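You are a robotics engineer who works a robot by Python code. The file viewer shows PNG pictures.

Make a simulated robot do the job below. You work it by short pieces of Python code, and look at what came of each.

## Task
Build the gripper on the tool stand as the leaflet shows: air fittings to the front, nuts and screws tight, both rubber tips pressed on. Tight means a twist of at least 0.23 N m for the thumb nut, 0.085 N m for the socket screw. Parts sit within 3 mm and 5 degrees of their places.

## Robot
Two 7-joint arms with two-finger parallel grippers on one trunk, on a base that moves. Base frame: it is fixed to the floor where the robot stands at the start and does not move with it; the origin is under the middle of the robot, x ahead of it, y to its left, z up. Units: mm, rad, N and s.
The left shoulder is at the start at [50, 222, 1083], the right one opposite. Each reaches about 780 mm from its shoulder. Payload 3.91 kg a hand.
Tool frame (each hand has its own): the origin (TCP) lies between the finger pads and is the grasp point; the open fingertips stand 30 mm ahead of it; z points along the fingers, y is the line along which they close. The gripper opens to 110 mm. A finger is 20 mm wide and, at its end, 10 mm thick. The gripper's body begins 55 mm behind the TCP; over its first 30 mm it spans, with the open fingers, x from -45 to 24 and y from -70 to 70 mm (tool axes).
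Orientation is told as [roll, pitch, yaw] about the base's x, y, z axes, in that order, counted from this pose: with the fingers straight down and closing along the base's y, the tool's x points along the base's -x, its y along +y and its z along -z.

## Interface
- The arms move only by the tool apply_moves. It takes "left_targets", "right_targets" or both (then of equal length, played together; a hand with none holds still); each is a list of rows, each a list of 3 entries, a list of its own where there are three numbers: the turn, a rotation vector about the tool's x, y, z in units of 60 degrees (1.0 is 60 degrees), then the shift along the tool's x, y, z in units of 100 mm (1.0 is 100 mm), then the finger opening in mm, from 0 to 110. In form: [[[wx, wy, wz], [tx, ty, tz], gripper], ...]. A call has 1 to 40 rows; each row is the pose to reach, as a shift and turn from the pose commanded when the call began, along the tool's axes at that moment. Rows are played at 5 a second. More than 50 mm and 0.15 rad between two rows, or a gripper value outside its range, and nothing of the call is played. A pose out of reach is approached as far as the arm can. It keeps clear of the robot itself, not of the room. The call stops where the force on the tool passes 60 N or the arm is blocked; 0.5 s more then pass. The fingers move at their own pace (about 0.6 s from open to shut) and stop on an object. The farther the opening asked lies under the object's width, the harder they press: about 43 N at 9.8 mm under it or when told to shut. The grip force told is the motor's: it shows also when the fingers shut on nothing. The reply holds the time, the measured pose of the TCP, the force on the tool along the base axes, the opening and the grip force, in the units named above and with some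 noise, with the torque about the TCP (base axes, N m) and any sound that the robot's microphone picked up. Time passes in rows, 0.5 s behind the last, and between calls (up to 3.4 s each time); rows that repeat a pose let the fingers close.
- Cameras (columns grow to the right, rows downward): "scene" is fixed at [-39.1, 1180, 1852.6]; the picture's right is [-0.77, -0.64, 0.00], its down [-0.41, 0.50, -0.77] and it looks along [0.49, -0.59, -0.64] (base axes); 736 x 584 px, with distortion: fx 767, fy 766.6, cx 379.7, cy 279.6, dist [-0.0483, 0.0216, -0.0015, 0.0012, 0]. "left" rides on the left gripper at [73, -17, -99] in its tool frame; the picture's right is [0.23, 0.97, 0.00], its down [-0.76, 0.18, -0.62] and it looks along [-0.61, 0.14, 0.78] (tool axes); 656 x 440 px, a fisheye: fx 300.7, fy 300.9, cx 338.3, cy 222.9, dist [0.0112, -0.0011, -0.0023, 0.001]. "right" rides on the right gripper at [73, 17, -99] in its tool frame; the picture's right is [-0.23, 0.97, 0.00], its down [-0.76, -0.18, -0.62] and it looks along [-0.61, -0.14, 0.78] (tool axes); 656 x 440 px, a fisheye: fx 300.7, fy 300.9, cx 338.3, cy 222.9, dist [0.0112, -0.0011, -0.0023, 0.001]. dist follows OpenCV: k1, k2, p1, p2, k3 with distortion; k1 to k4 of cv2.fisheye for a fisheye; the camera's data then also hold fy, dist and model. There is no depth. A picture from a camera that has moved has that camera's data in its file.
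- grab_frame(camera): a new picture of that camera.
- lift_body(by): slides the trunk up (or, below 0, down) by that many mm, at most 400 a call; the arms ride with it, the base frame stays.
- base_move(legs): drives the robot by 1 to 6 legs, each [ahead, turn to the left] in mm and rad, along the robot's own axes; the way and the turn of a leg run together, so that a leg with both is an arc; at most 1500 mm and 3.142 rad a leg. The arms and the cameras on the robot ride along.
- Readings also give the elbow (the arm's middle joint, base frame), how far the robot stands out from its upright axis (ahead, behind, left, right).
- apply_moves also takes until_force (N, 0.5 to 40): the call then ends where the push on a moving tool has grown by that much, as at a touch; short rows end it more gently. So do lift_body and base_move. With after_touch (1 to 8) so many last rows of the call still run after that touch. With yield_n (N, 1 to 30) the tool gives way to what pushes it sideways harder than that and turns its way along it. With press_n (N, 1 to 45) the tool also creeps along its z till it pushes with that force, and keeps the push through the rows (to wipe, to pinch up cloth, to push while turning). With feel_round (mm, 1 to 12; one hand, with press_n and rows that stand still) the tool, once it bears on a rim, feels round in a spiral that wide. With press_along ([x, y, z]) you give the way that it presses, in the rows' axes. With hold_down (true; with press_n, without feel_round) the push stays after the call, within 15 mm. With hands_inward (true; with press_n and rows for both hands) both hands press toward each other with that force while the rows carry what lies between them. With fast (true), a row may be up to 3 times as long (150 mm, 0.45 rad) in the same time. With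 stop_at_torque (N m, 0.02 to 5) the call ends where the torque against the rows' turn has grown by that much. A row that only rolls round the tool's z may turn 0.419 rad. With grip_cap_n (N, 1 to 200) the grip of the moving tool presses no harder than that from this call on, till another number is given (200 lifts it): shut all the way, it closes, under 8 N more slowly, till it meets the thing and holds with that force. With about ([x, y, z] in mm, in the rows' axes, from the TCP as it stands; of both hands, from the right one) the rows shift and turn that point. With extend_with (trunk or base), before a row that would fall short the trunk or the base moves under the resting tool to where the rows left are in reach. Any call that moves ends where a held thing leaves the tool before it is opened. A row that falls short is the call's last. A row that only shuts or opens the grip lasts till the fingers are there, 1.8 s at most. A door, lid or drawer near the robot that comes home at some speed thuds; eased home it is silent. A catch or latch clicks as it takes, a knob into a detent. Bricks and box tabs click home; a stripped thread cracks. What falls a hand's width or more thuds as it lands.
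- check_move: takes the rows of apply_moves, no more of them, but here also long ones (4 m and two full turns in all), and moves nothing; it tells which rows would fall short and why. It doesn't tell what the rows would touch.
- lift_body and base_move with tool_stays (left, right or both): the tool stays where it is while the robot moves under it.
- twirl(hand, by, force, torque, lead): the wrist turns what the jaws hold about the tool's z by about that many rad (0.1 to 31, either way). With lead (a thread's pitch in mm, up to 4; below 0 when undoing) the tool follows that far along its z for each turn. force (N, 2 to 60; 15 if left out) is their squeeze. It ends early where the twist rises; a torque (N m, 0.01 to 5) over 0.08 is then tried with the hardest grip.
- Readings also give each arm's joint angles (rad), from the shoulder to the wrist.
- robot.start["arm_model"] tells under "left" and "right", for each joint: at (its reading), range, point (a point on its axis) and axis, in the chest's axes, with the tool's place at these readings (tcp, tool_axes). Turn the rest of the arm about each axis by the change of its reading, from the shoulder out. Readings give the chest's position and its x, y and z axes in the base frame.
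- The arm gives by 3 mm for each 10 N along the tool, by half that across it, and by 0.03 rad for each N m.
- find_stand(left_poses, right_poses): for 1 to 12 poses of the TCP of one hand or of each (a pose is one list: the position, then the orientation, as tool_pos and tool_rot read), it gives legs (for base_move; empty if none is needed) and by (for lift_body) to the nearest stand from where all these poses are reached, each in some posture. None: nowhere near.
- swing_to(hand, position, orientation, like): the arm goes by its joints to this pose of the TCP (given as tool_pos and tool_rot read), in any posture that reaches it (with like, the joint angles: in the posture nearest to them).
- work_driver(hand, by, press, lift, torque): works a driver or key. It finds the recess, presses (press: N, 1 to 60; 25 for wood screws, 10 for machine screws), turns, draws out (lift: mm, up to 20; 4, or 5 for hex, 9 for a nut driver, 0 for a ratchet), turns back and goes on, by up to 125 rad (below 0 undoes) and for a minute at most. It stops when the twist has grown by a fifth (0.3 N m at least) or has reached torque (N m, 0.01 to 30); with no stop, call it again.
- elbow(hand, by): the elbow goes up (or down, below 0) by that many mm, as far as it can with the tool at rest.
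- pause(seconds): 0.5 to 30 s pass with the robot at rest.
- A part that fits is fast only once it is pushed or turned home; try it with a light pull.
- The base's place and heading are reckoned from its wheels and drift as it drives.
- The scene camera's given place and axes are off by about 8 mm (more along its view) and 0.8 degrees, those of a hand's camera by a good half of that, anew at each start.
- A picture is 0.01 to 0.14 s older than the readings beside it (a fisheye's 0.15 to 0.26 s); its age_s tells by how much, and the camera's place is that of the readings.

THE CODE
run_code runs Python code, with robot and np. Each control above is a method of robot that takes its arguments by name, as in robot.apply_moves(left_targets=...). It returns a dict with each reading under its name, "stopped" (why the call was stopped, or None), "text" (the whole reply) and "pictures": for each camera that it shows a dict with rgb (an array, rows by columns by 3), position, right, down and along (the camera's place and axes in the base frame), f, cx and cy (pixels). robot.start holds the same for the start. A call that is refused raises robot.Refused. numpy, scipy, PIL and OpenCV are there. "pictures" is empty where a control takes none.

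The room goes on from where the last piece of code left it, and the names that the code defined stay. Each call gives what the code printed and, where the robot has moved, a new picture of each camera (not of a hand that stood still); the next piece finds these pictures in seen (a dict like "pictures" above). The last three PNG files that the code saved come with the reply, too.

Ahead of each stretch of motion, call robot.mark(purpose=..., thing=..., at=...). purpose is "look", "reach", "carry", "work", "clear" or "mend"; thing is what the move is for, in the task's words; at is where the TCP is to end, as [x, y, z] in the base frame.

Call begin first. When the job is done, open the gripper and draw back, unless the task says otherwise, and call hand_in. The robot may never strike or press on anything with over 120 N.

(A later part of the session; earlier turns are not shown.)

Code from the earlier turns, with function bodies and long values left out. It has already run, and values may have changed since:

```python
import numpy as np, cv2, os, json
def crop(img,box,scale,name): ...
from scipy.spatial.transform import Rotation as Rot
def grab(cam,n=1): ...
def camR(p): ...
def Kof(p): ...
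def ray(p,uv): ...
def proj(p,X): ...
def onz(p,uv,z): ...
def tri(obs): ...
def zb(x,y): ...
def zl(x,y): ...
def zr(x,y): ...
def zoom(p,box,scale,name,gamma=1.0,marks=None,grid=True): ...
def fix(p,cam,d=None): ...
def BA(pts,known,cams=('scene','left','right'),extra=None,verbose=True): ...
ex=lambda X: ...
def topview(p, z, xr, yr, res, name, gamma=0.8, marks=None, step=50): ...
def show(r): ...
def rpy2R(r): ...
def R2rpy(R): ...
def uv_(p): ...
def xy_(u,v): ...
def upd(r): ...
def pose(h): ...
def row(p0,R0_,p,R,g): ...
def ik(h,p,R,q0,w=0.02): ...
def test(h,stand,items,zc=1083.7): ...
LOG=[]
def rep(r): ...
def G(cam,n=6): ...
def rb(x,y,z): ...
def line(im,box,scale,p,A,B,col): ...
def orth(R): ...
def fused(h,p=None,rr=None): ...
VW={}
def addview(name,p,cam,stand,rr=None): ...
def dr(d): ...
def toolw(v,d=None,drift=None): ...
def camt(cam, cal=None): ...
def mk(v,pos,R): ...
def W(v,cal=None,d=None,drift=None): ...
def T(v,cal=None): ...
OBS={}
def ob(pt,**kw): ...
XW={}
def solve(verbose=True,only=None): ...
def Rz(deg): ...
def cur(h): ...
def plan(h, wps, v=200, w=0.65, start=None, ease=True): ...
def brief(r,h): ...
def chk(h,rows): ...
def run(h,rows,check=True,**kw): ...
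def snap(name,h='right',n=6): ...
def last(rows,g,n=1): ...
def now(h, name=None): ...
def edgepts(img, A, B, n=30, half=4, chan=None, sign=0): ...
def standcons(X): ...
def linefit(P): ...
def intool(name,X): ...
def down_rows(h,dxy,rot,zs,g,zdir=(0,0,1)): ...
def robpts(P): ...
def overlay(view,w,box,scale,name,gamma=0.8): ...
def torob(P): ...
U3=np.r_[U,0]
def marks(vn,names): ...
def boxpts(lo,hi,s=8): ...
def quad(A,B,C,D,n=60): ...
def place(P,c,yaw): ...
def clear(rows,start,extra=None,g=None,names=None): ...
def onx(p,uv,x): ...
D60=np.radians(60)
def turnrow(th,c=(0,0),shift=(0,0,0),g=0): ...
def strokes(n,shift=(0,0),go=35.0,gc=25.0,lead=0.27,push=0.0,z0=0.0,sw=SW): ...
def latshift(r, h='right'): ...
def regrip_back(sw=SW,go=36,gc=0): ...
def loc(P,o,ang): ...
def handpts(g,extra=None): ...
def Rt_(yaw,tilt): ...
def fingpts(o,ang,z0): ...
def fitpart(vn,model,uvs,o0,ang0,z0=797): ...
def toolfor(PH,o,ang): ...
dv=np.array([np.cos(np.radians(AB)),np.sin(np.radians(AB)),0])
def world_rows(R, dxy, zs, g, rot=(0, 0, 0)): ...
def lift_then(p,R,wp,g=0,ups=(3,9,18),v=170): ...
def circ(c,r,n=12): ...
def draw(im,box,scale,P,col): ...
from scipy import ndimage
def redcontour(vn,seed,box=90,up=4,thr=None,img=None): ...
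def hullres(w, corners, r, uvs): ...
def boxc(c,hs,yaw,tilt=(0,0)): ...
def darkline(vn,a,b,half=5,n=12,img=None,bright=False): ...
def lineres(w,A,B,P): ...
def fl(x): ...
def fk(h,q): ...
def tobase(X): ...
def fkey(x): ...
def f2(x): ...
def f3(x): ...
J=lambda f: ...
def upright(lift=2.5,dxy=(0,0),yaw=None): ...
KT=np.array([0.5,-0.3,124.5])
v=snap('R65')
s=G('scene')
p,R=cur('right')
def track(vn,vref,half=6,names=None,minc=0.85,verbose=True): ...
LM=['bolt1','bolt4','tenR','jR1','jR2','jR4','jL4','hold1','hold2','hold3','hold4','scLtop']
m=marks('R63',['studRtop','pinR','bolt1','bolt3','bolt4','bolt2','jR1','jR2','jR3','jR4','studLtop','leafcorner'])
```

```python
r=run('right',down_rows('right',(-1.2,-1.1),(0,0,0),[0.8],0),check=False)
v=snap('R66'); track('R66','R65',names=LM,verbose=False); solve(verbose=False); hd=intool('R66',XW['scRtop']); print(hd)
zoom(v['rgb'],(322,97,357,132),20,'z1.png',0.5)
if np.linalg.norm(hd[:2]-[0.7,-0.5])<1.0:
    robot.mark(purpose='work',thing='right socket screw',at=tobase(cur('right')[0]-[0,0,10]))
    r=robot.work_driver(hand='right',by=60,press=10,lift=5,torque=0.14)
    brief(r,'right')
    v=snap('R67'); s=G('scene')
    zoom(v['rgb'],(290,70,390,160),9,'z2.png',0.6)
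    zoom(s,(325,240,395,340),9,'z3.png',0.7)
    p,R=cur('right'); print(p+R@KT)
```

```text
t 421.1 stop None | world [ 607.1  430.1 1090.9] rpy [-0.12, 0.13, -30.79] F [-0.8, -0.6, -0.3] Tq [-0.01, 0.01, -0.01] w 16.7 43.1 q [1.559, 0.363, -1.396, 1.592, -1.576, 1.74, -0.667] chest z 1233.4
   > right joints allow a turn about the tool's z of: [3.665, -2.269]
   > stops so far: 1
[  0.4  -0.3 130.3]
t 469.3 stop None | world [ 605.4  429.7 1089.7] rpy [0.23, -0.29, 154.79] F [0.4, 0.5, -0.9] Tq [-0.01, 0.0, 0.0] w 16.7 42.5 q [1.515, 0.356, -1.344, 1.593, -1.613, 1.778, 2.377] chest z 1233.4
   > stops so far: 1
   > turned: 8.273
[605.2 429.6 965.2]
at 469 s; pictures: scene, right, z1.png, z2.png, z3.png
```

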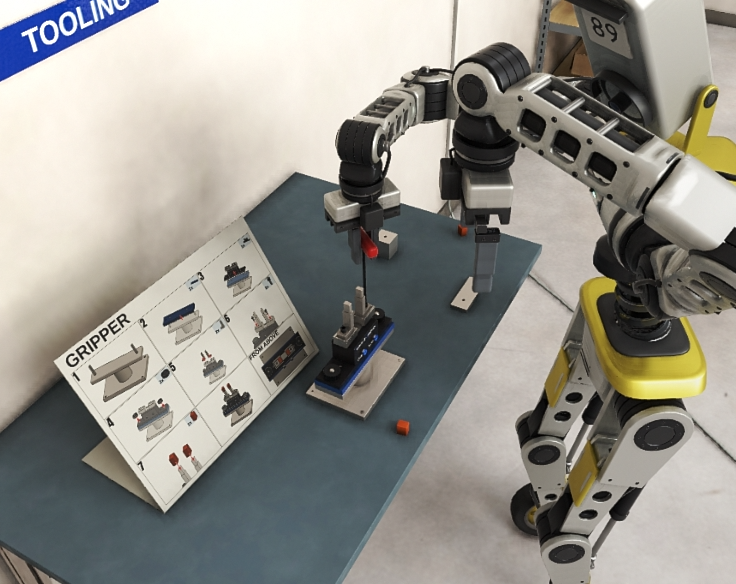

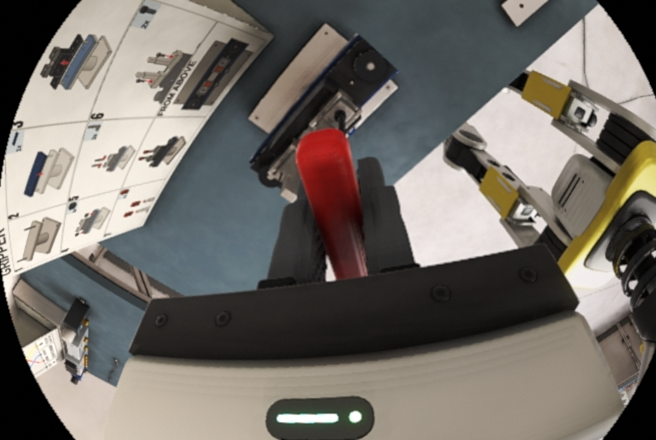

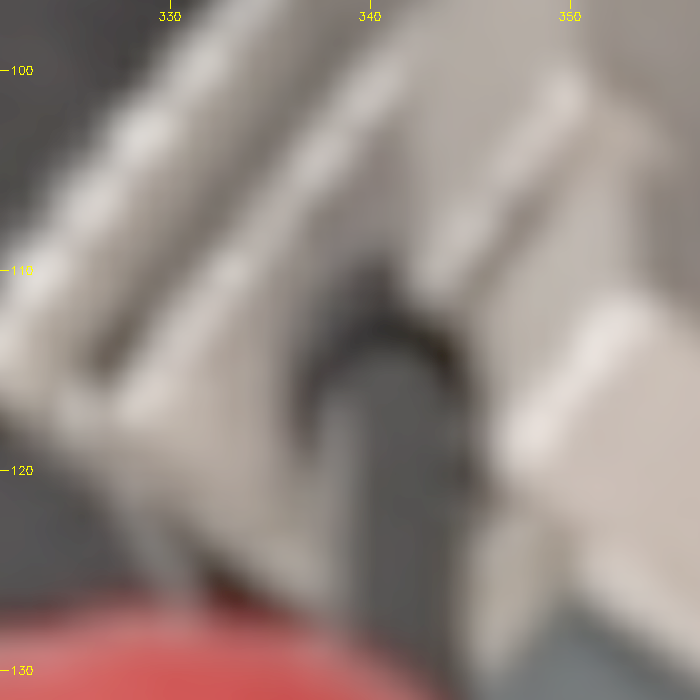

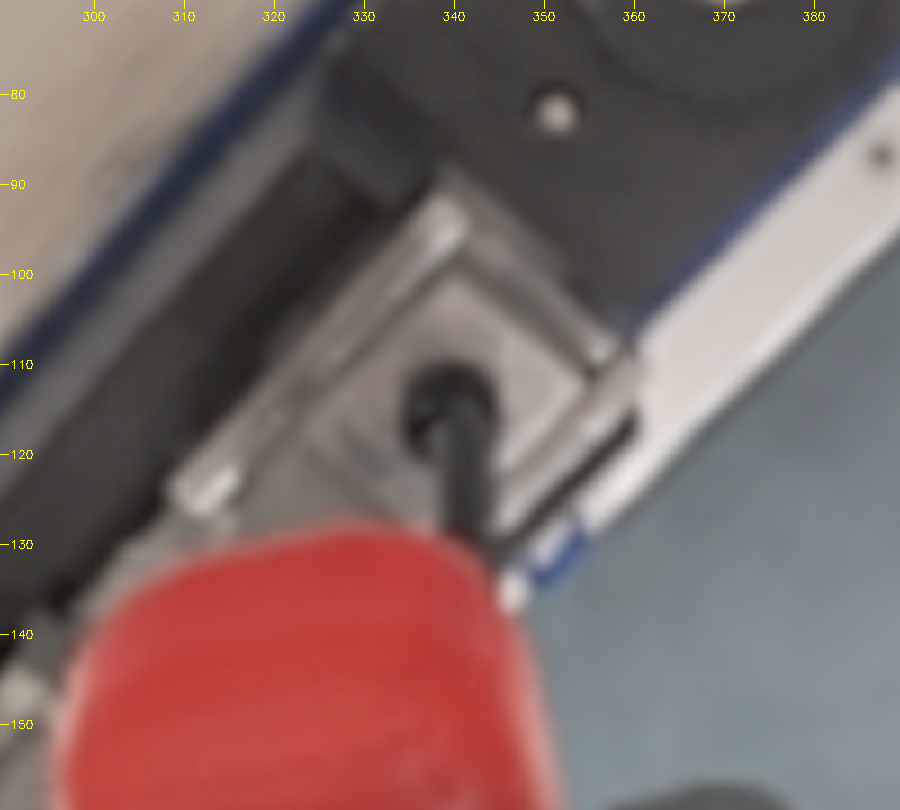

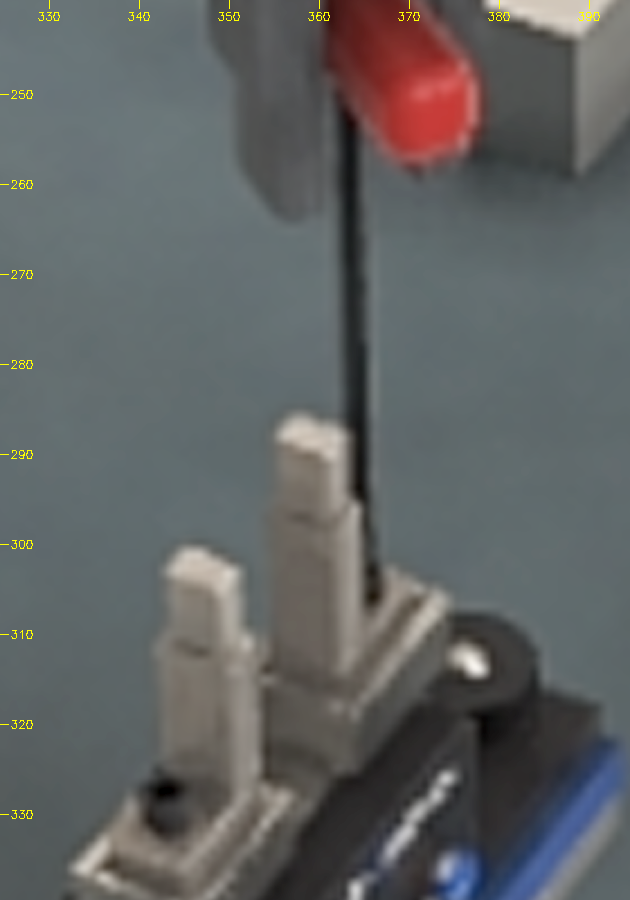

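```python
KT=np.array([0.6,-0.4,126.0])
track('R67','R63',names=['studRtop','pinR','bolt1','bolt3','bolt4','jR2','jR3','jR4'],minc=0.8); solve(verbose=False)
for z in (958,959,960,961): print(z,proj(W('R67'),[XW['scRtop'][0],XW['scRtop'][1],z]))
def turnback(head,yaw,gap=5.5):
    p,R=cur('right'); y0=np.degrees(R2rpy(R))[2]; dy=(yaw-y0)%360
    if dy>340: dy-=360
    n=max(1,int(np.ceil(abs(np.radians(dy))/0.36)))
    tip0=p+R@KT; tip1=np.array(head)+[0,0,gap]; out=[]
    # first row: upright and place; then pure rolls about the tip
    R0_=Rz(y0); out.append(row(p,R,tip1-R0_@KT,R0_,0))
    Rr=R.T@R0_
    for i in range(1,n+1):
        Rn=Rz(y0+dy*i/n); q=row(p,R,tip1-Rn@KT,Rn,0); out.append(q)
    return out
hdw=np.array([XW['scRtop'][0],XW['scRtop'][1],959.3])
rows=turnback(hdw,-26.5); print(len(rows),[np.round(q[0],2).tolist() for q in rows]); print(chk('right',rows))
```

```text
R67 {'studRtop': [370.1, 66.1], 'bolt1': [387.7, 87.3], 'bolt3': [325.7, 33.2], 'bolt4': [256.7, 117.4], 'jR2': [307.8, 123.8], 'jR3': [338.0, 90.9], 'jR4': [361.3, 111.1], 'pinR': [351.4, 82.3]}
958 [340.  116.7]
959 [340. 117.]
960 [340.  117.4]
961 [340.  117.8]
10 [[0.0, 0.0, 0.0], [0.0, 0.01, -0.33], [0.0, 0.01, -0.66], [0.0, 0.01, -0.99], [-0.0, 0.01, -1.32], [-0.0, 0.01, -1.65], [-0.0, 0.01, -1.99], [-0.0, 0.01, -2.32], [-0.01, 0.01, -2.65], [-0.01, 0.01, -2.98]]
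every row is in reach
at 469 s; pictures: scene
```

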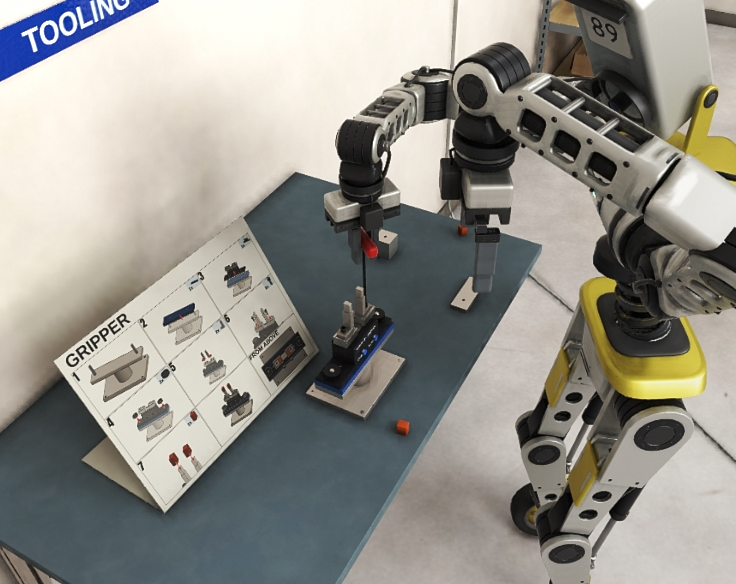

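```python
def aim(name,ref,head,names,gap=5.5,tol=0.9,tries=2):
    for k in range(tries+1):
        vn=name+'abc'[k]; v=snap(vn); track(vn,ref,names=names,minc=0.8,verbose=False); solve(verbose=False)
        hd=intool(vn,[XW[head][0],XW[head][1],HZ[head]]); e=hd[:2]-KT[:2]; print(vn,'head in tool',hd,'n marks',sum(vn in o for o in OBS.values()))
        zoom(v['rgb'],(322,97,357,132),14,'z1.png',0.5)
        if np.linalg.norm(e)<tol: return True
        if k==tries or np.linalg.norm(e)>4: return False
        run('right',down_rows('right',e,(0,0,0),[float(np.clip(hd[2]-KT[2]-gap,-2,6))],0),check=False)
HZ={'scRtop':959.3,'scLtop':961.8}
r=run('right',rows,check=False)
if aim('R68','R66','scRtop',LM):
    r=robot.work_driver(hand='right',by=60,press=10,lift=5,torque=0.14)
    brief(r,'right')
    v=snap('R69'); s=G('scene')
    zoom(v['rgb'],(290,70,390,160),9,'z2.png',0.6)
    zoom(s,(325,240,395,340),9,'z3.png',0.7)
    p,R=cur('right'); print(p+R@KT)
```

```text
t 471.7 stop None | world [ 606.2  431.7 1091.2] rpy [-0.12, -0.14, -26.8] F [-0.7, -0.3, -0.5] Tq [0.02, 0.01, -0.01] w 16.7 43.3 q [1.552, 0.361, -1.403, 1.59, -1.585, 1.735, -0.737] chest z 1237.4
   > right joints allow a turn about the tool's z of: [3.665, -2.269]
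   > stops so far: 1
R68a head in tool [  0.9  -1.4 132.2] n marks 12
t 472.2 stop None | world [ 605.9  430.5 1090.2] rpy [-0.07, -0.15, -26.81] F [0.4, -1.1, -0.4] Tq [0.03, 0.01, 0.02] w 16.7 43.1 q [1.55, 0.361, -1.405, 1.595, -1.588, 1.731, -0.735] chest z 1237.4
   > right joints allow a turn about the tool's z of: [3.665, -2.269]
   > stops so far: 1
R68b head in tool [  0.8  -0.7 131.2] n marks 12
t 476.6 stop the twist has grown | world [ 606.5  431.1 1081.2] rpy [-0.21, -0.5, -138.32] F [-0.2, 0.0, 0.1] Tq [-0.04, 0.08, 0.03] w 16.7 42.8 q [1.515, 0.363, -1.388, 1.592, -1.611, 1.735, 1.204] chest z 1237.2
   > stops so far: 1
   > turned: 1.501
   > stopped: the twist has grown
[605.6 431.4 955.2]
at 477 s; pictures: scene, right, z1.png, z2.png, z3.png
```

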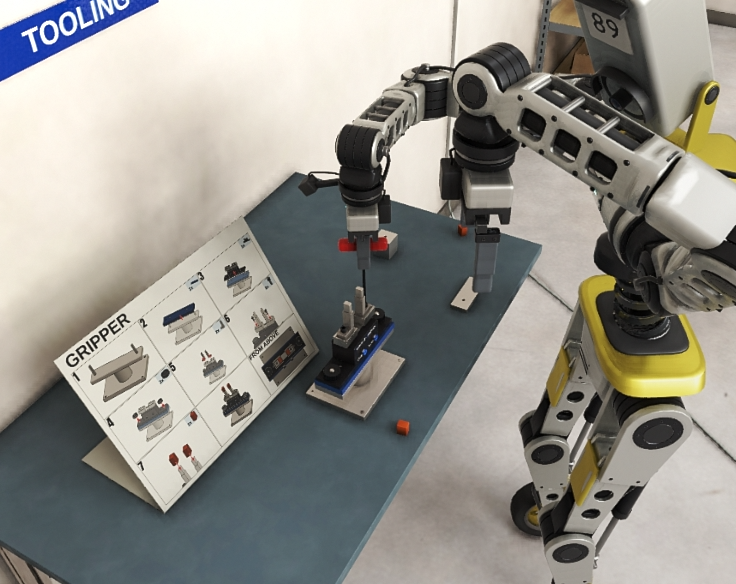

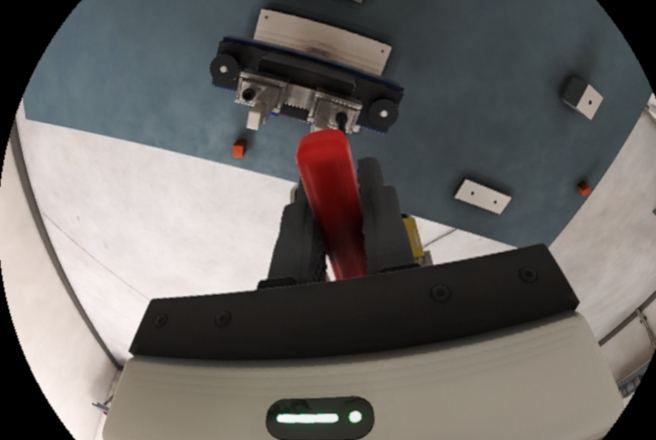

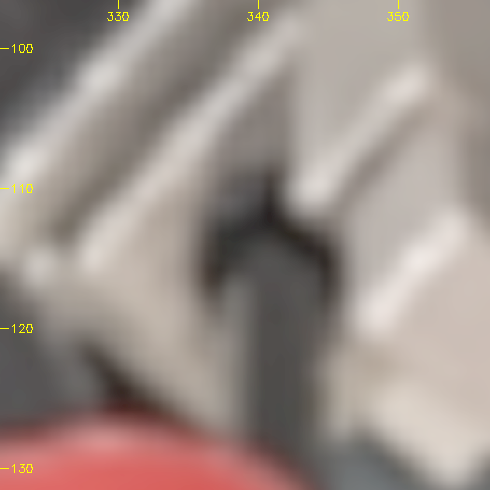

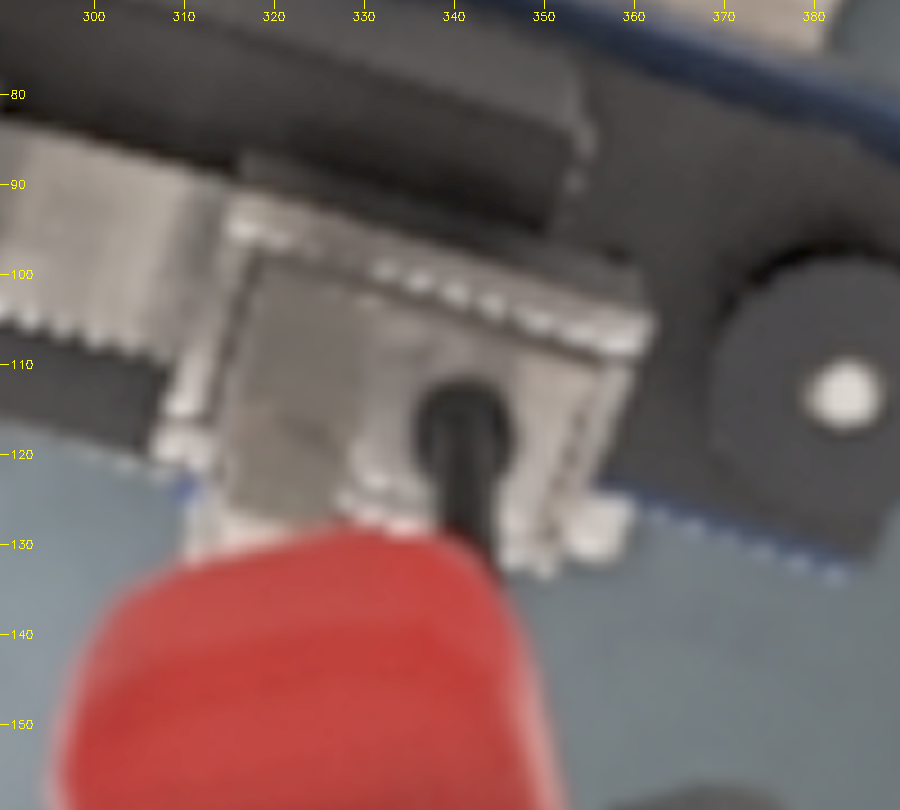

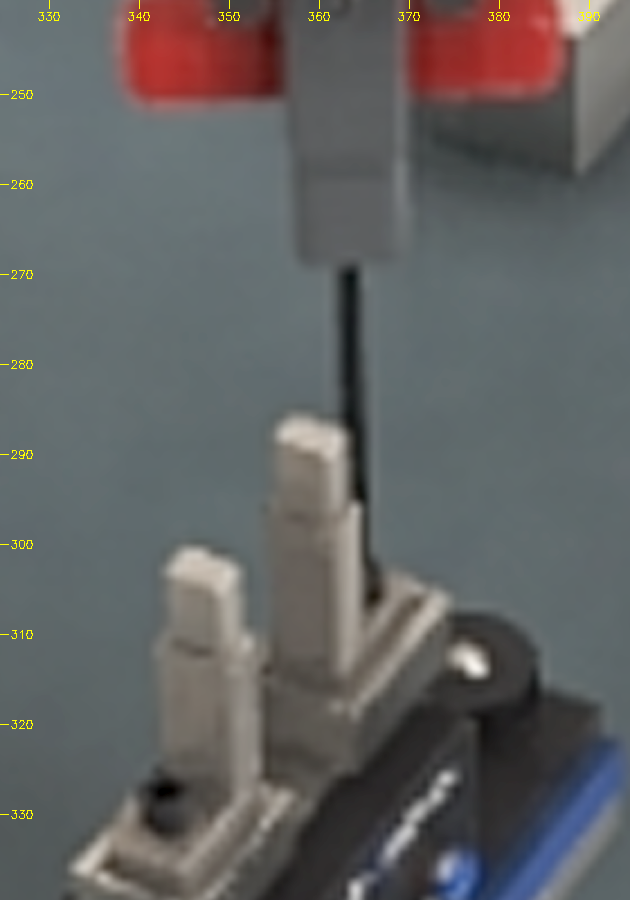

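```python
rows=[turnrow(0.012*(i+1),c=KT[:2],g=0) for i in range(25)]
y0=np.degrees(R2rpy(cur('right')[1]))[2]
r=run('right',rows,check=False,press_n=6,stop_at_torque=0.12)
tq=[r['right_wrist_torque'][2]]
r2=robot.pause(seconds=0.5); print(r2['text'][-500:]); tq.append(r2['right_wrist_torque'][2])
print(tq,'turned deg',y0-np.degrees(R2rpy(cur('right')[1]))[2])
```

```text
t 478.9 stop stopped in row 5 (right hand): the torque grew by the amount asked; the commanded pose is now the measured one | world [ 606.2  431.3 1081.2] rpy [-0.09, -0.59, -141.4] F [-0.1, -0.5, -0.8] Tq [0.01, -0.02, 0.08] w 16.7 43.0 q [1.515, 0.361, -1.388, 1.592, -1.611, 1.737, 1.258] chest z 1237.3
   > right joints allow a turn about the tool's z of: [1.745, -4.189]
   > stops so far: 1
   > stopped in row 5 (right hand): the torque grew by the amount asked; the commanded pose is now the measured one
6]
right_mean force: [-0.21, 0.12, -0.18]
right_wrist_torque: [0.02, -0.03, 0.11]
right_gripper_width: 16.7
right_finger_force: 42.9
right_joint angles: [1.515, 0.361, -1.388, 1.592, -1.613, 1.737, 1.257]
right_elbow: [683.7, 151.3, 1224.7]
trunk travel left (down, up): [-480.0, 3.0]
robot x, y, heading: [229.3, 167.6, 0.711]
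stands out: [551.0, 293.0, 504.0, 372.0]
chest position: [229.4, 170.6, 1237.4]
chest axes: [[0.7593, 0.6508, 0.0], [-0.6508, 0.7593, 0.0], [0.0, 0.0, 1.0]]
stops so far: 1
[0.08, 0.11] turned deg 3.085486648057042
at 479 s; pictures: scene
```

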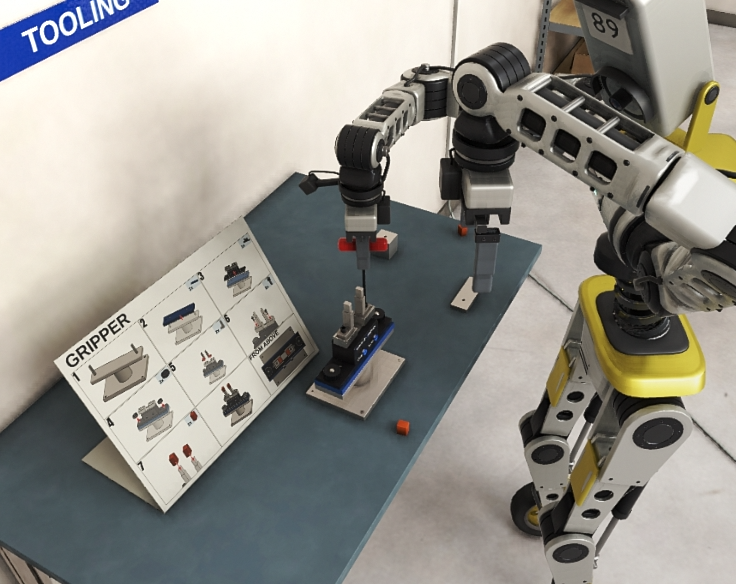

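```python
g=robot.grab_frame(camera='right'); print(list(g.keys()))
def mtq(n=8):
    q=[]
    for i in range(n):
        g=robot.grab_frame(camera='right')
        if 'right_wrist_torque' not in g: g=robot.pause(seconds=0.5)
        q.append(g['right_wrist_torque']+g['right_wrist_force'])
    return np.round(np.mean(q,0),3).tolist()
print(mtq(6))
print('baseline',np.mean([l['right_wrist_torque'][2] for l in LOG[-16:-3]]),np.std([l['right_wrist_torque'][2] for l in LOG[-16:-3]]))
```

```text
['stopped', 'text', 'taken', 'pictures']
[0.027, -0.017, 0.075, -0.35, -0.117, -0.2]
baseline 0.002307692307692307 0.013674145257408598
at 483 s; pictures: scene
```

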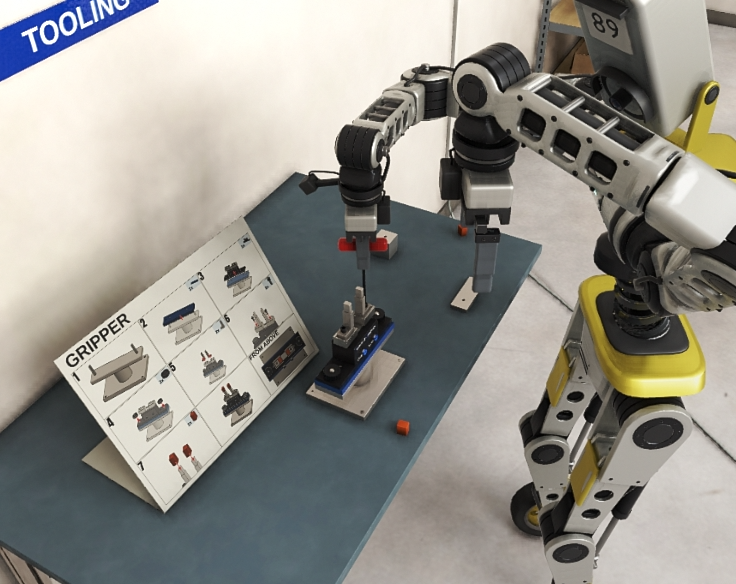

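```python
y0=np.degrees(R2rpy(cur('right')[1]))[2]
rows=[turnrow(a,c=KT[:2],g=0) for a in (0.007,0.014,0.02,0.02)]
r=run('right',rows,check=False,stop_at_torque=0.13)
q=[r['right_wrist_torque'][2]]+[robot.pause(seconds=0.5)['right_wrist_torque'][2] for i in range(2)]
print(q,'turned deg',y0-np.degrees(R2rpy(cur('right')[1]))[2])
```

```text
t 483.9 stop None | world [ 606.2  431.1 1081.2] rpy [-0.1, -0.29, -142.61] F [0.1, -0.2, 0.0] Tq [0.01, 0.0, 0.1] w 16.7 43.3 q [1.515, 0.363, -1.388, 1.595, -1.614, 1.735, 1.281] chest z 1237.4
   > right joints allow a turn about the tool's z of: [1.745, -4.189]
   > stops so far: 1
[0.1, 0.06, 0.07] turned deg 1.2018557238482401
at 485 s; pictures: scene
```

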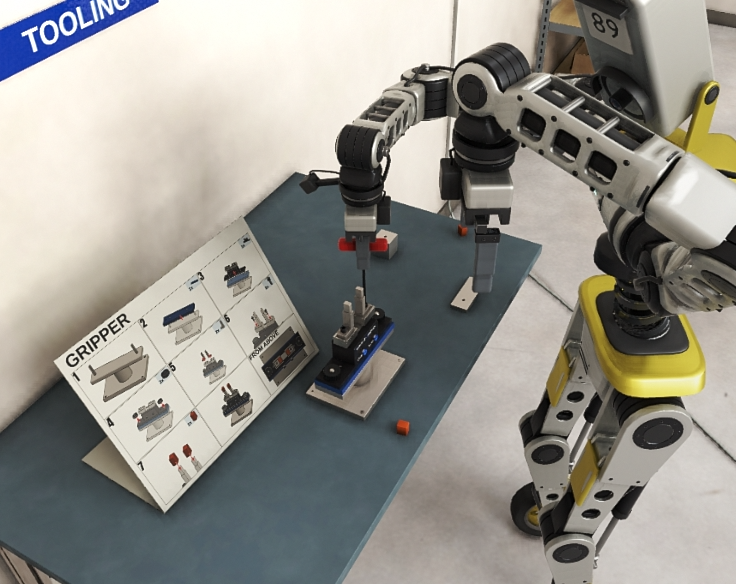

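```python
def moreturn(total,step=0.02,stop=0.11,press=5,n=2):
    y0=np.degrees(R2rpy(cur('right')[1]))[2]
    k=int(round(total/step)); rows=[turnrow(step*(i+1),c=KT[:2],g=0) for i in range(k)]
    r=run('right',rows,check=False,stop_at_torque=stop,press_n=press)
    q=[r['right_wrist_torque'][2]]+[robot.pause(seconds=0.5)['right_wrist_torque'][2] for i in range(n)]
    print(q,np.mean(q).round(3),'turned deg',round(y0-np.degrees(R2rpy(cur('right')[1]))[2],2)); return np.mean(q)
moreturn(0.14)
```

```text
t 488.3 stop None | world [ 606.1  431.6 1081.5] rpy [0.23, -0.37, -150.59] F [-0.1, -0.1, 5.1] Tq [-0.03, -0.09, 0.16] w 16.7 43.4 q [1.515, 0.356, -1.388, 1.588, -1.614, 1.74, 1.421] chest z 1237.4
   > right joints allow a turn about the tool's z of: [1.571, -4.363]
   > stops so far: 1
[0.16, 0.13, 0.14] 0.143 turned deg 7.98
at 489 s; pictures: scene, right
```

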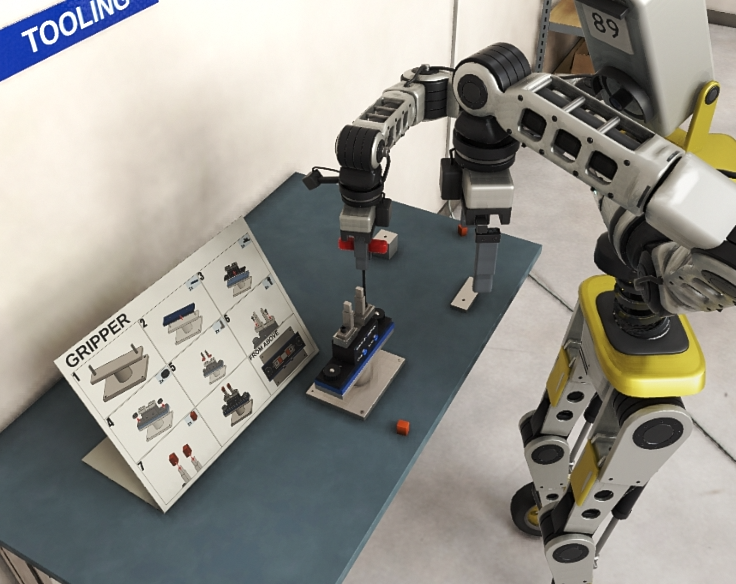

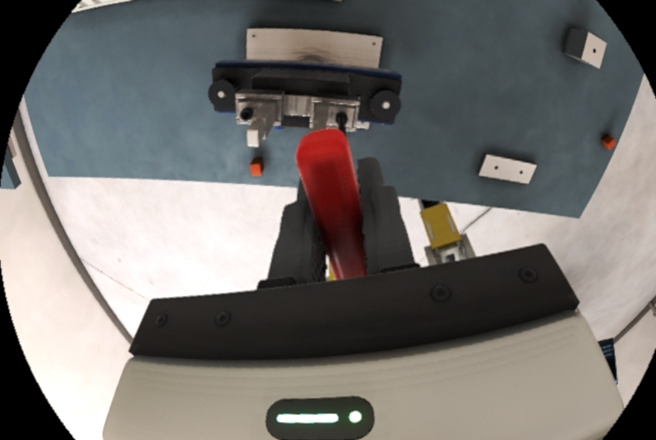

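```python
v=snap('R70')
p,R=cur('right'); y0=np.degrees(R2rpy(R))[2]
SLc=np.array([XW['scLtop'][0],XW['scLtop'][1],961.8]); tip0=p+R@KT
Ra=R@Rot.from_rotvec([0,0,-0.015]).as_matrix()
def wpt(tip,R_): return (np.array(tip)-R_@KT,R_,0)
mid=(tip0+SLc)/2; mid[2]=1000
wps=[wpt(tip0+[0,0,18]-dv*1,Rz(y0+3)),wpt(tip0+[0,0,36]-U3*24+dv*2,Rz(y0+30)),wpt(mid-U3*34,Rz(-90)),wpt(SLc+[0,0,30]-U3*24-dv*0,Rz(-55)),wpt(SLc+[0,0,14]+dv*1,Rz(-33)),wpt(SLc+[0,0,7],Rz(-30))]
first=[row(p,R,p+[0,0,1.5],Ra,0),row(p,R,p+[0,0,6],Ra,0)]
r2=plan('right',wps,v=110,start=(p+[0,0,6],Ra))
rows=first+[row(p,R,p+[0,0,6]+Ra@np.array(q[1])*100,Ra@Rot.from_rotvec(np.array(q[0])*D60).as_matrix(),0) for q in r2]
keypts=np.r_[boxpts([-40,-9,-15],[40,9,5],4),np.outer(np.linspace(0,1,60),KT)]
clear(rows[3:],(p,R),extra=keypts,g=17,names=['leaflet','body','nuts','fL','fR'])
print([ (p+R@np.array(q[1])*100+R@Rot.from_rotvec(np.array(q[0])*D60).as_matrix()@KT).round().tolist() for q in rows])
print(chk('right',rows))
```

```text
clearance 16 {'leaflet': (172, 15), 'body': (23, 15), 'nuts': (74, 15), 'fL': (11, 15), 'fR': (10, 1)}
[[606.0, 431.0, 957.0], [606.0, 431.0, 961.0], [606.0, 431.0, 970.0], [603.0, 430.0, 981.0], [595.0, 429.0, 986.0], [586.0, 429.0, 990.0], [579.0, 430.0, 993.0], [574.0, 436.0, 996.0], [569.0, 447.0, 999.0], [566.0, 458.0, 1000.0], [566.0, 467.0, 1000.0], [566.0, 477.0, 998.0], [567.0, 487.0, 996.0], [567.0, 495.0, 994.0], [569.0, 499.0, 991.0], [579.0, 502.0, 987.0], [590.0, 504.0, 980.0], [592.0, 504.0, 973.0], [592.0, 503.0, 969.0]]
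every row is in reach
at 489 s; pictures: scene
```

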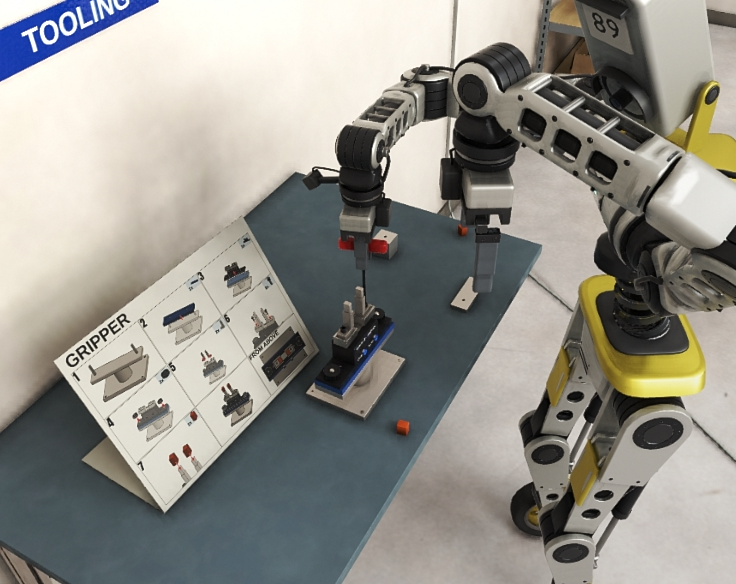

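```python
robot.mark(purpose='carry',thing='hex key to the left socket screw',at=tobase(wps[-1][0]))
r=run('right',rows,check=False)
v=snap('R71'); s=G('scene')
m=marks('R71',['studLtop','bolt2','bolt4','bolt1','pinL','jL4','jL3','jL1','tenL','scLtop','hold1','hold2','hold3','hold4'])
zoom(v['rgb'],(260,40,430,200),5,'z1.png',0.7,m)
zoom(v['rgb'],(322,97,357,132),20,'z2.png',0.5,m)
zoom(s,(325,280,395,345),12,'z3.png',0.7)
```

```text
t 493.7 stop None | world [ 593.2  501.5 1094.2] rpy [0.12, 0.09, -30.12] F [0.4, 0.5, -0.3] Tq [0.0, -0.02, 0.02] w 16.7 43.3 q [1.597, 0.113, -1.438, 1.253, -1.588, 1.707, -0.766] chest z 1234.9
   > right joints allow a turn about the tool's z of: [3.84, -2.094]
   > stops so far: 1
R71 {'studLtop': [368.9, 62.8], 'bolt2': [323.9, 34.5], 'bolt4': [389.6, 82.8], 'bolt1': [262.9, 122.8], 'pinL': [351.2, 80.2], 'jL4': [338.9, 88.8], 'jL3': [364.3, 107.4], 'jL1': [336.2, 140.6], 'tenL': [328.1, 153.4], 'scLtop': [342.1, 115.6], 'hold1': [169.3, 232.8], 'hold2': [183.3, 196.2], 'hold3': [201.9, 206.4], 'hold4': [185.7, 241.7]}
at 494 s; pictures: scene, right, z1.png, z2.png, z3.png
```

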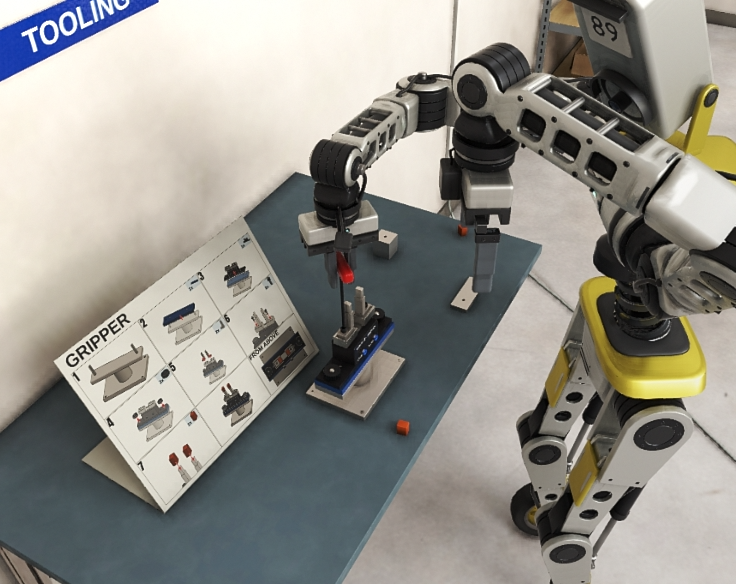

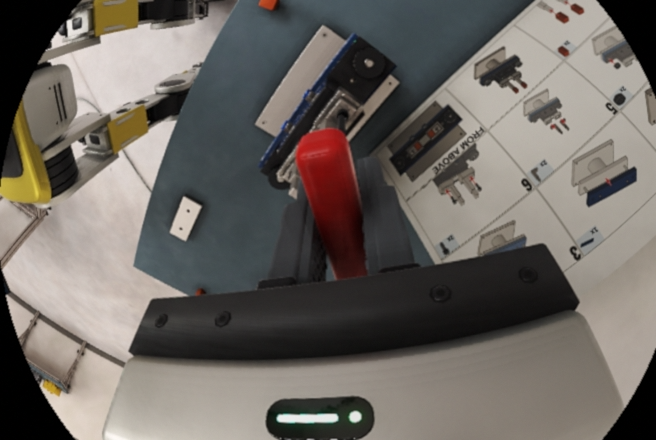

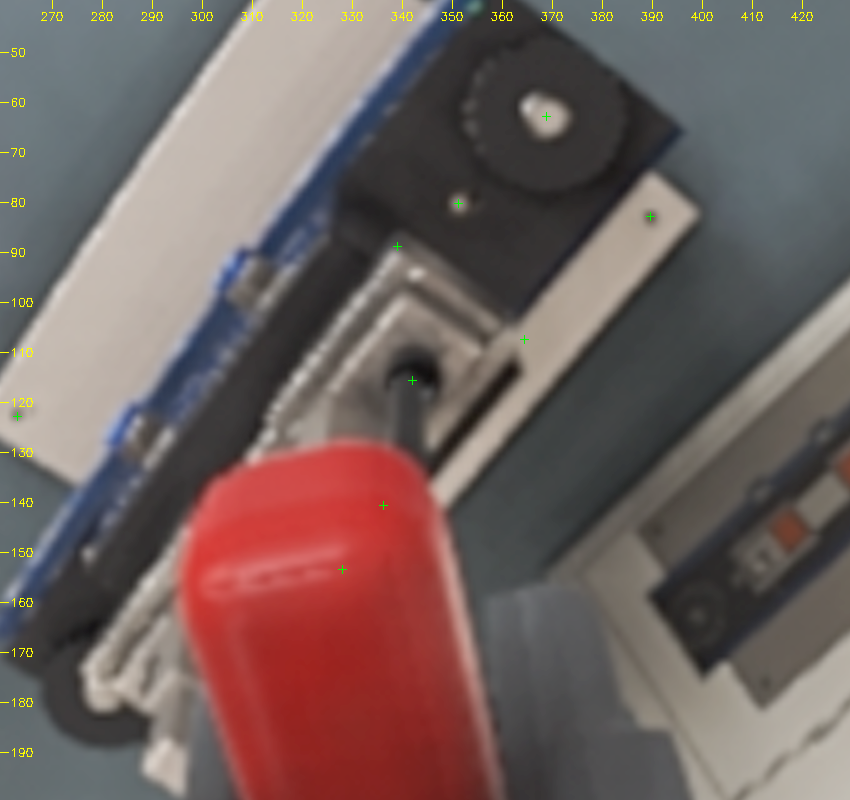

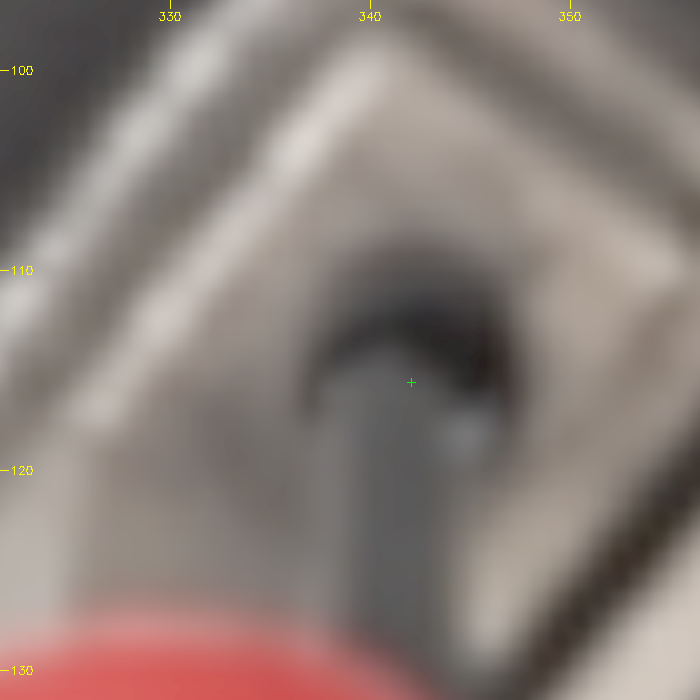

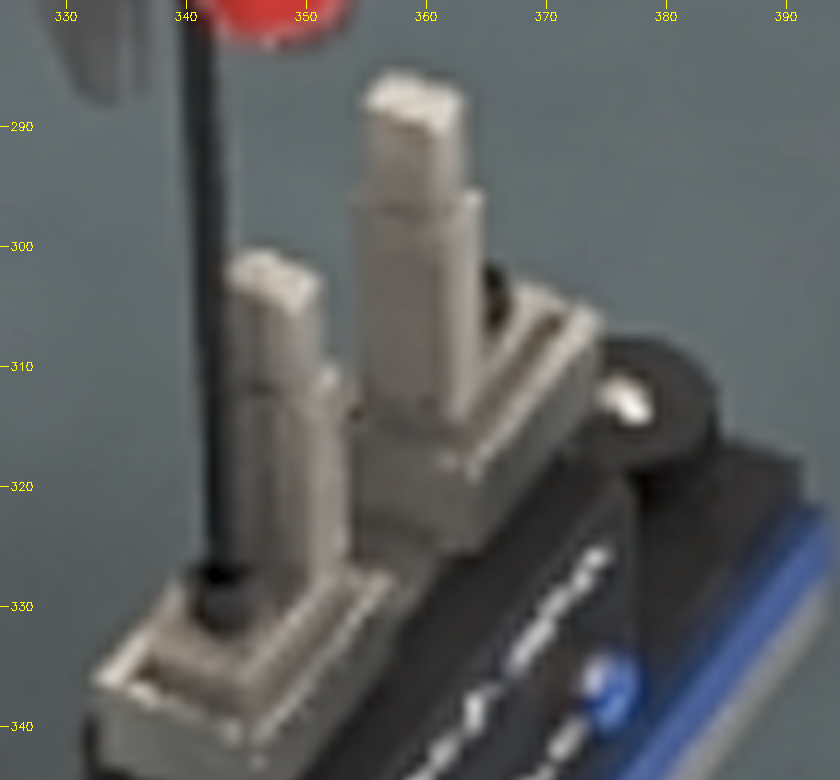

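```python
ob('studLtop',R71=(369.0,63.0));ob('bolt4',R71=(389.7,82.9));ob('bolt1',R71=(262.9,122.8));ob('pinL',R71=(351.4,80.3));ob('jL4',R71=(339.0,88.8))
for n in ('bolt2','hold1','hold2','hold3','hold4'): ob(n,R71=proj(W('R71'),XW[n]))
zoom(v['rgb'],(160,185,215,250),10,'z2.png',0.8,[OBS['hold%d'%i]['R71'] for i in (1,2,3,4)])
LML=['studLtop','bolt4','bolt1','pinL','jL4','bolt2','hold1','hold2','hold3','hold4']
print(intool('R71',SLc))
r=run('right',down_rows('right',(0.0,1.3),(0,0,0),[1.0],0),check=False)
if aim('R72','R71','scLtop',LML):
    robot.mark(purpose='work',thing='left socket screw',at=tobase(cur('right')[0]-[0,0,12]))
    r=robot.work_driver(hand='right',by=60,press=10,lift=5,torque=0.17)
    brief(r,'right')
    v=snap('R73'); s=G('scene')
    zoom(v['rgb'],(290,70,390,160),9,'z2.png',0.6)
    zoom(s,(325,280,395,345),12,'z3.png',0.7)
    p,R=cur('right'); print(p+R@KT)
```

```text
[  0.5   0.8 131.5]
t 494.1 stop None | world [ 593.4  502.8 1092.5] rpy [0.16, 0.08, -30.14] F [0.3, 0.3, -0.5] Tq [0.0, -0.04, 0.0] w 16.7 43.4 q [1.595, 0.112, -1.44, 1.248, -1.592, 1.703, -0.77] chest z 1234.9
   > right joints allow a turn about the tool's z of: [3.84, -2.094]
   > stops so far: 1
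R72a head in tool [  0.9  -0.1 129.8] n marks 10
t 557.6 stop None | world [ 593.8  502.2 1089.8] rpy [0.02, -0.64, 150.83] F [0.8, -0.2, -1.3] Tq [0.02, -0.02, 0.01] w 16.7 43.1 q [1.6, 0.117, -1.456, 1.248, -1.573, 1.686, 2.351] chest z 1234.9
   > stops so far: 1
   > turned: 8.971
[593.2 502.9 963.8]
at 558 s; pictures: scene, right, z1.png, z2.png, z3.png
```

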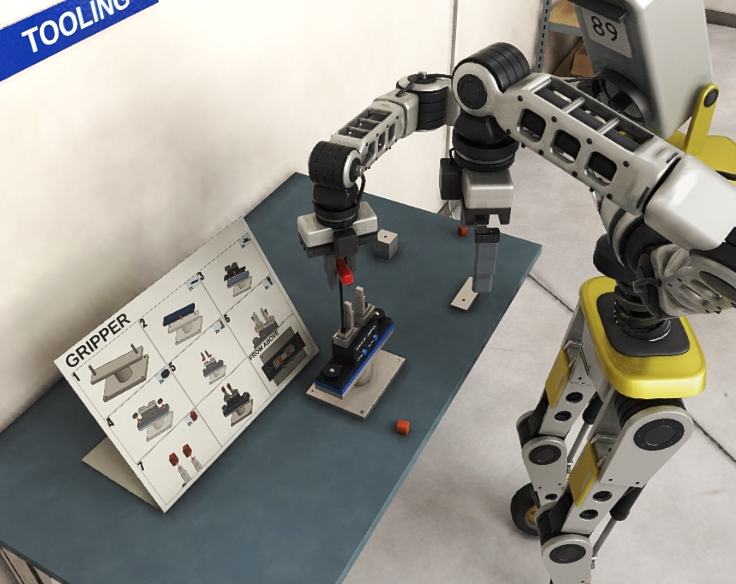

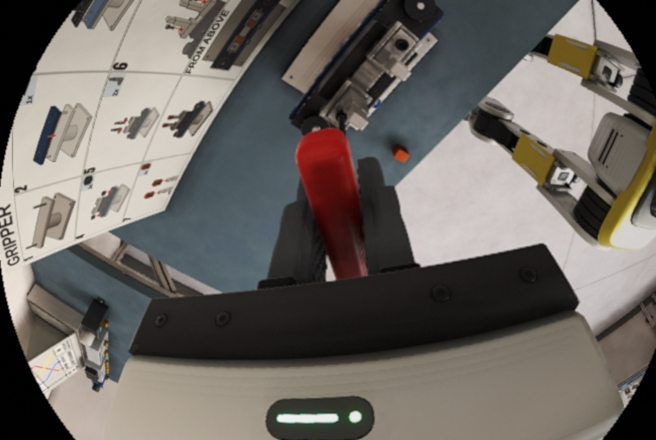

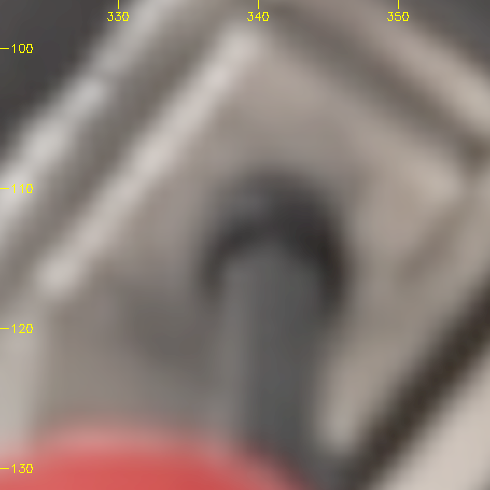

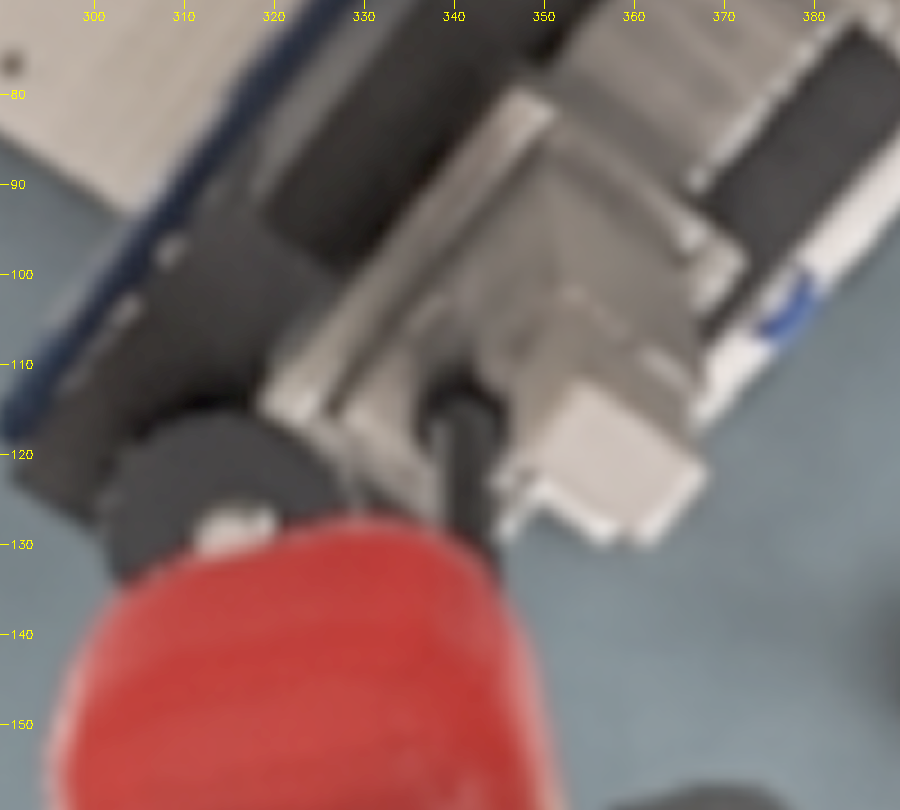

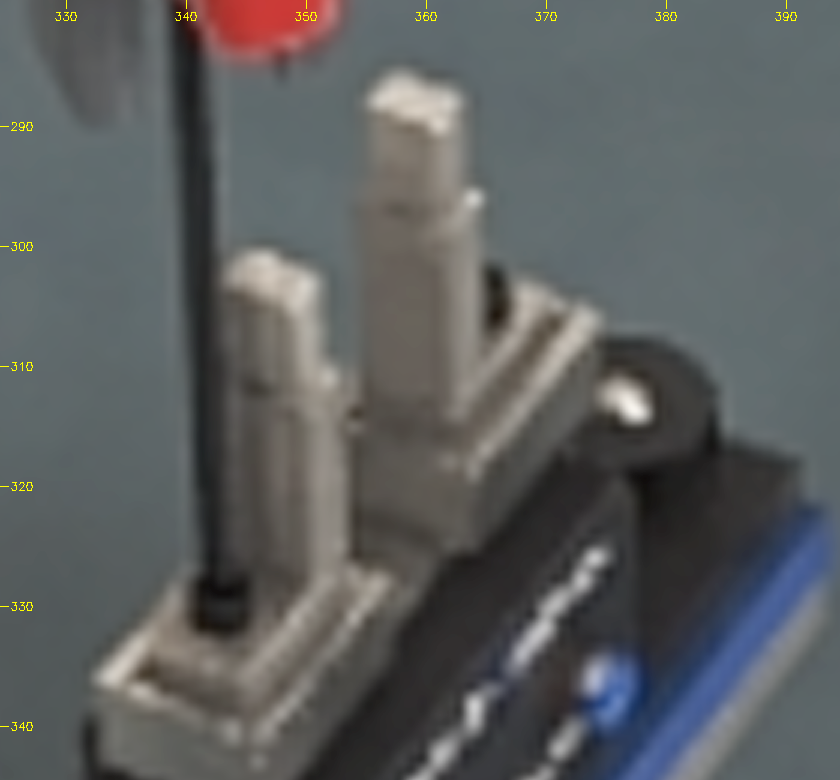

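```python
HZ['scLtop']=960.2
hdw=np.array([XW['scLtop'][0],XW['scLtop'][1],HZ['scLtop']])
rows=turnback(hdw+[0.2,-0.4,0],-30.0,gap=5.0)
r=run('right',rows,check=False)
if aim('R74','R71','scLtop',LML):
    r=robot.work_driver(hand='right',by=60,press=10,lift=5,torque=0.17)
    brief(r,'right')
    v=snap('R75'); s=G('scene')
    zoom(v['rgb'],(290,70,390,160),9,'z2.png',0.6)
    zoom(s,(325,280,395,345),12,'z3.png',0.7)
    p,R=cur('right'); print(p+R@KT)
```

```text
t 560.1 stop None | world [ 592.3  502.9 1090.9] rpy [0.21, -0.1, -30.12] F [-0.8, 0.6, -0.4] Tq [0.0, -0.01, -0.01] w 16.7 43.1 q [1.611, 0.113, -1.482, 1.255, -1.566, 1.672, -0.763] chest z 1238.8
   > right joints allow a turn about the tool's z of: [3.665, -2.094]
   > stops so far: 1
R74a head in tool [ -0.5  -0.2 130.4] n marks 8
t 560.5 stop None | world [ 593.4  501.6 1092.5] rpy [0.2, 0.04, -30.11] F [-0.2, -0.1, -0.6] Tq [-0.02, -0.02, 0.01] w 16.7 42.5 q [1.611, 0.117, -1.48, 1.258, -1.564, 1.672, -0.764] chest z 1238.8
   > right joints allow a turn about the tool's z of: [3.665, -2.094]
   > stops so far: 1
R74b head in tool [  0.5   0.4 131.3] n marks 10
t 610.8 stop None | world [ 594.4  502.9 1088.5] rpy [0.39, -0.38, 153.47] F [-0.2, 0.2, -0.4] Tq [0.01, 0.02, 0.01] w 16.7 43.2 q [1.604, 0.112, -1.484, 1.239, -1.559, 1.669, 2.3] chest z 1238.8
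   > stops so far: 1
   > turned: 5.114
[594.  502.6 962.5]
at 611 s; pictures: scene, z1.png, z2.png, z3.png
```

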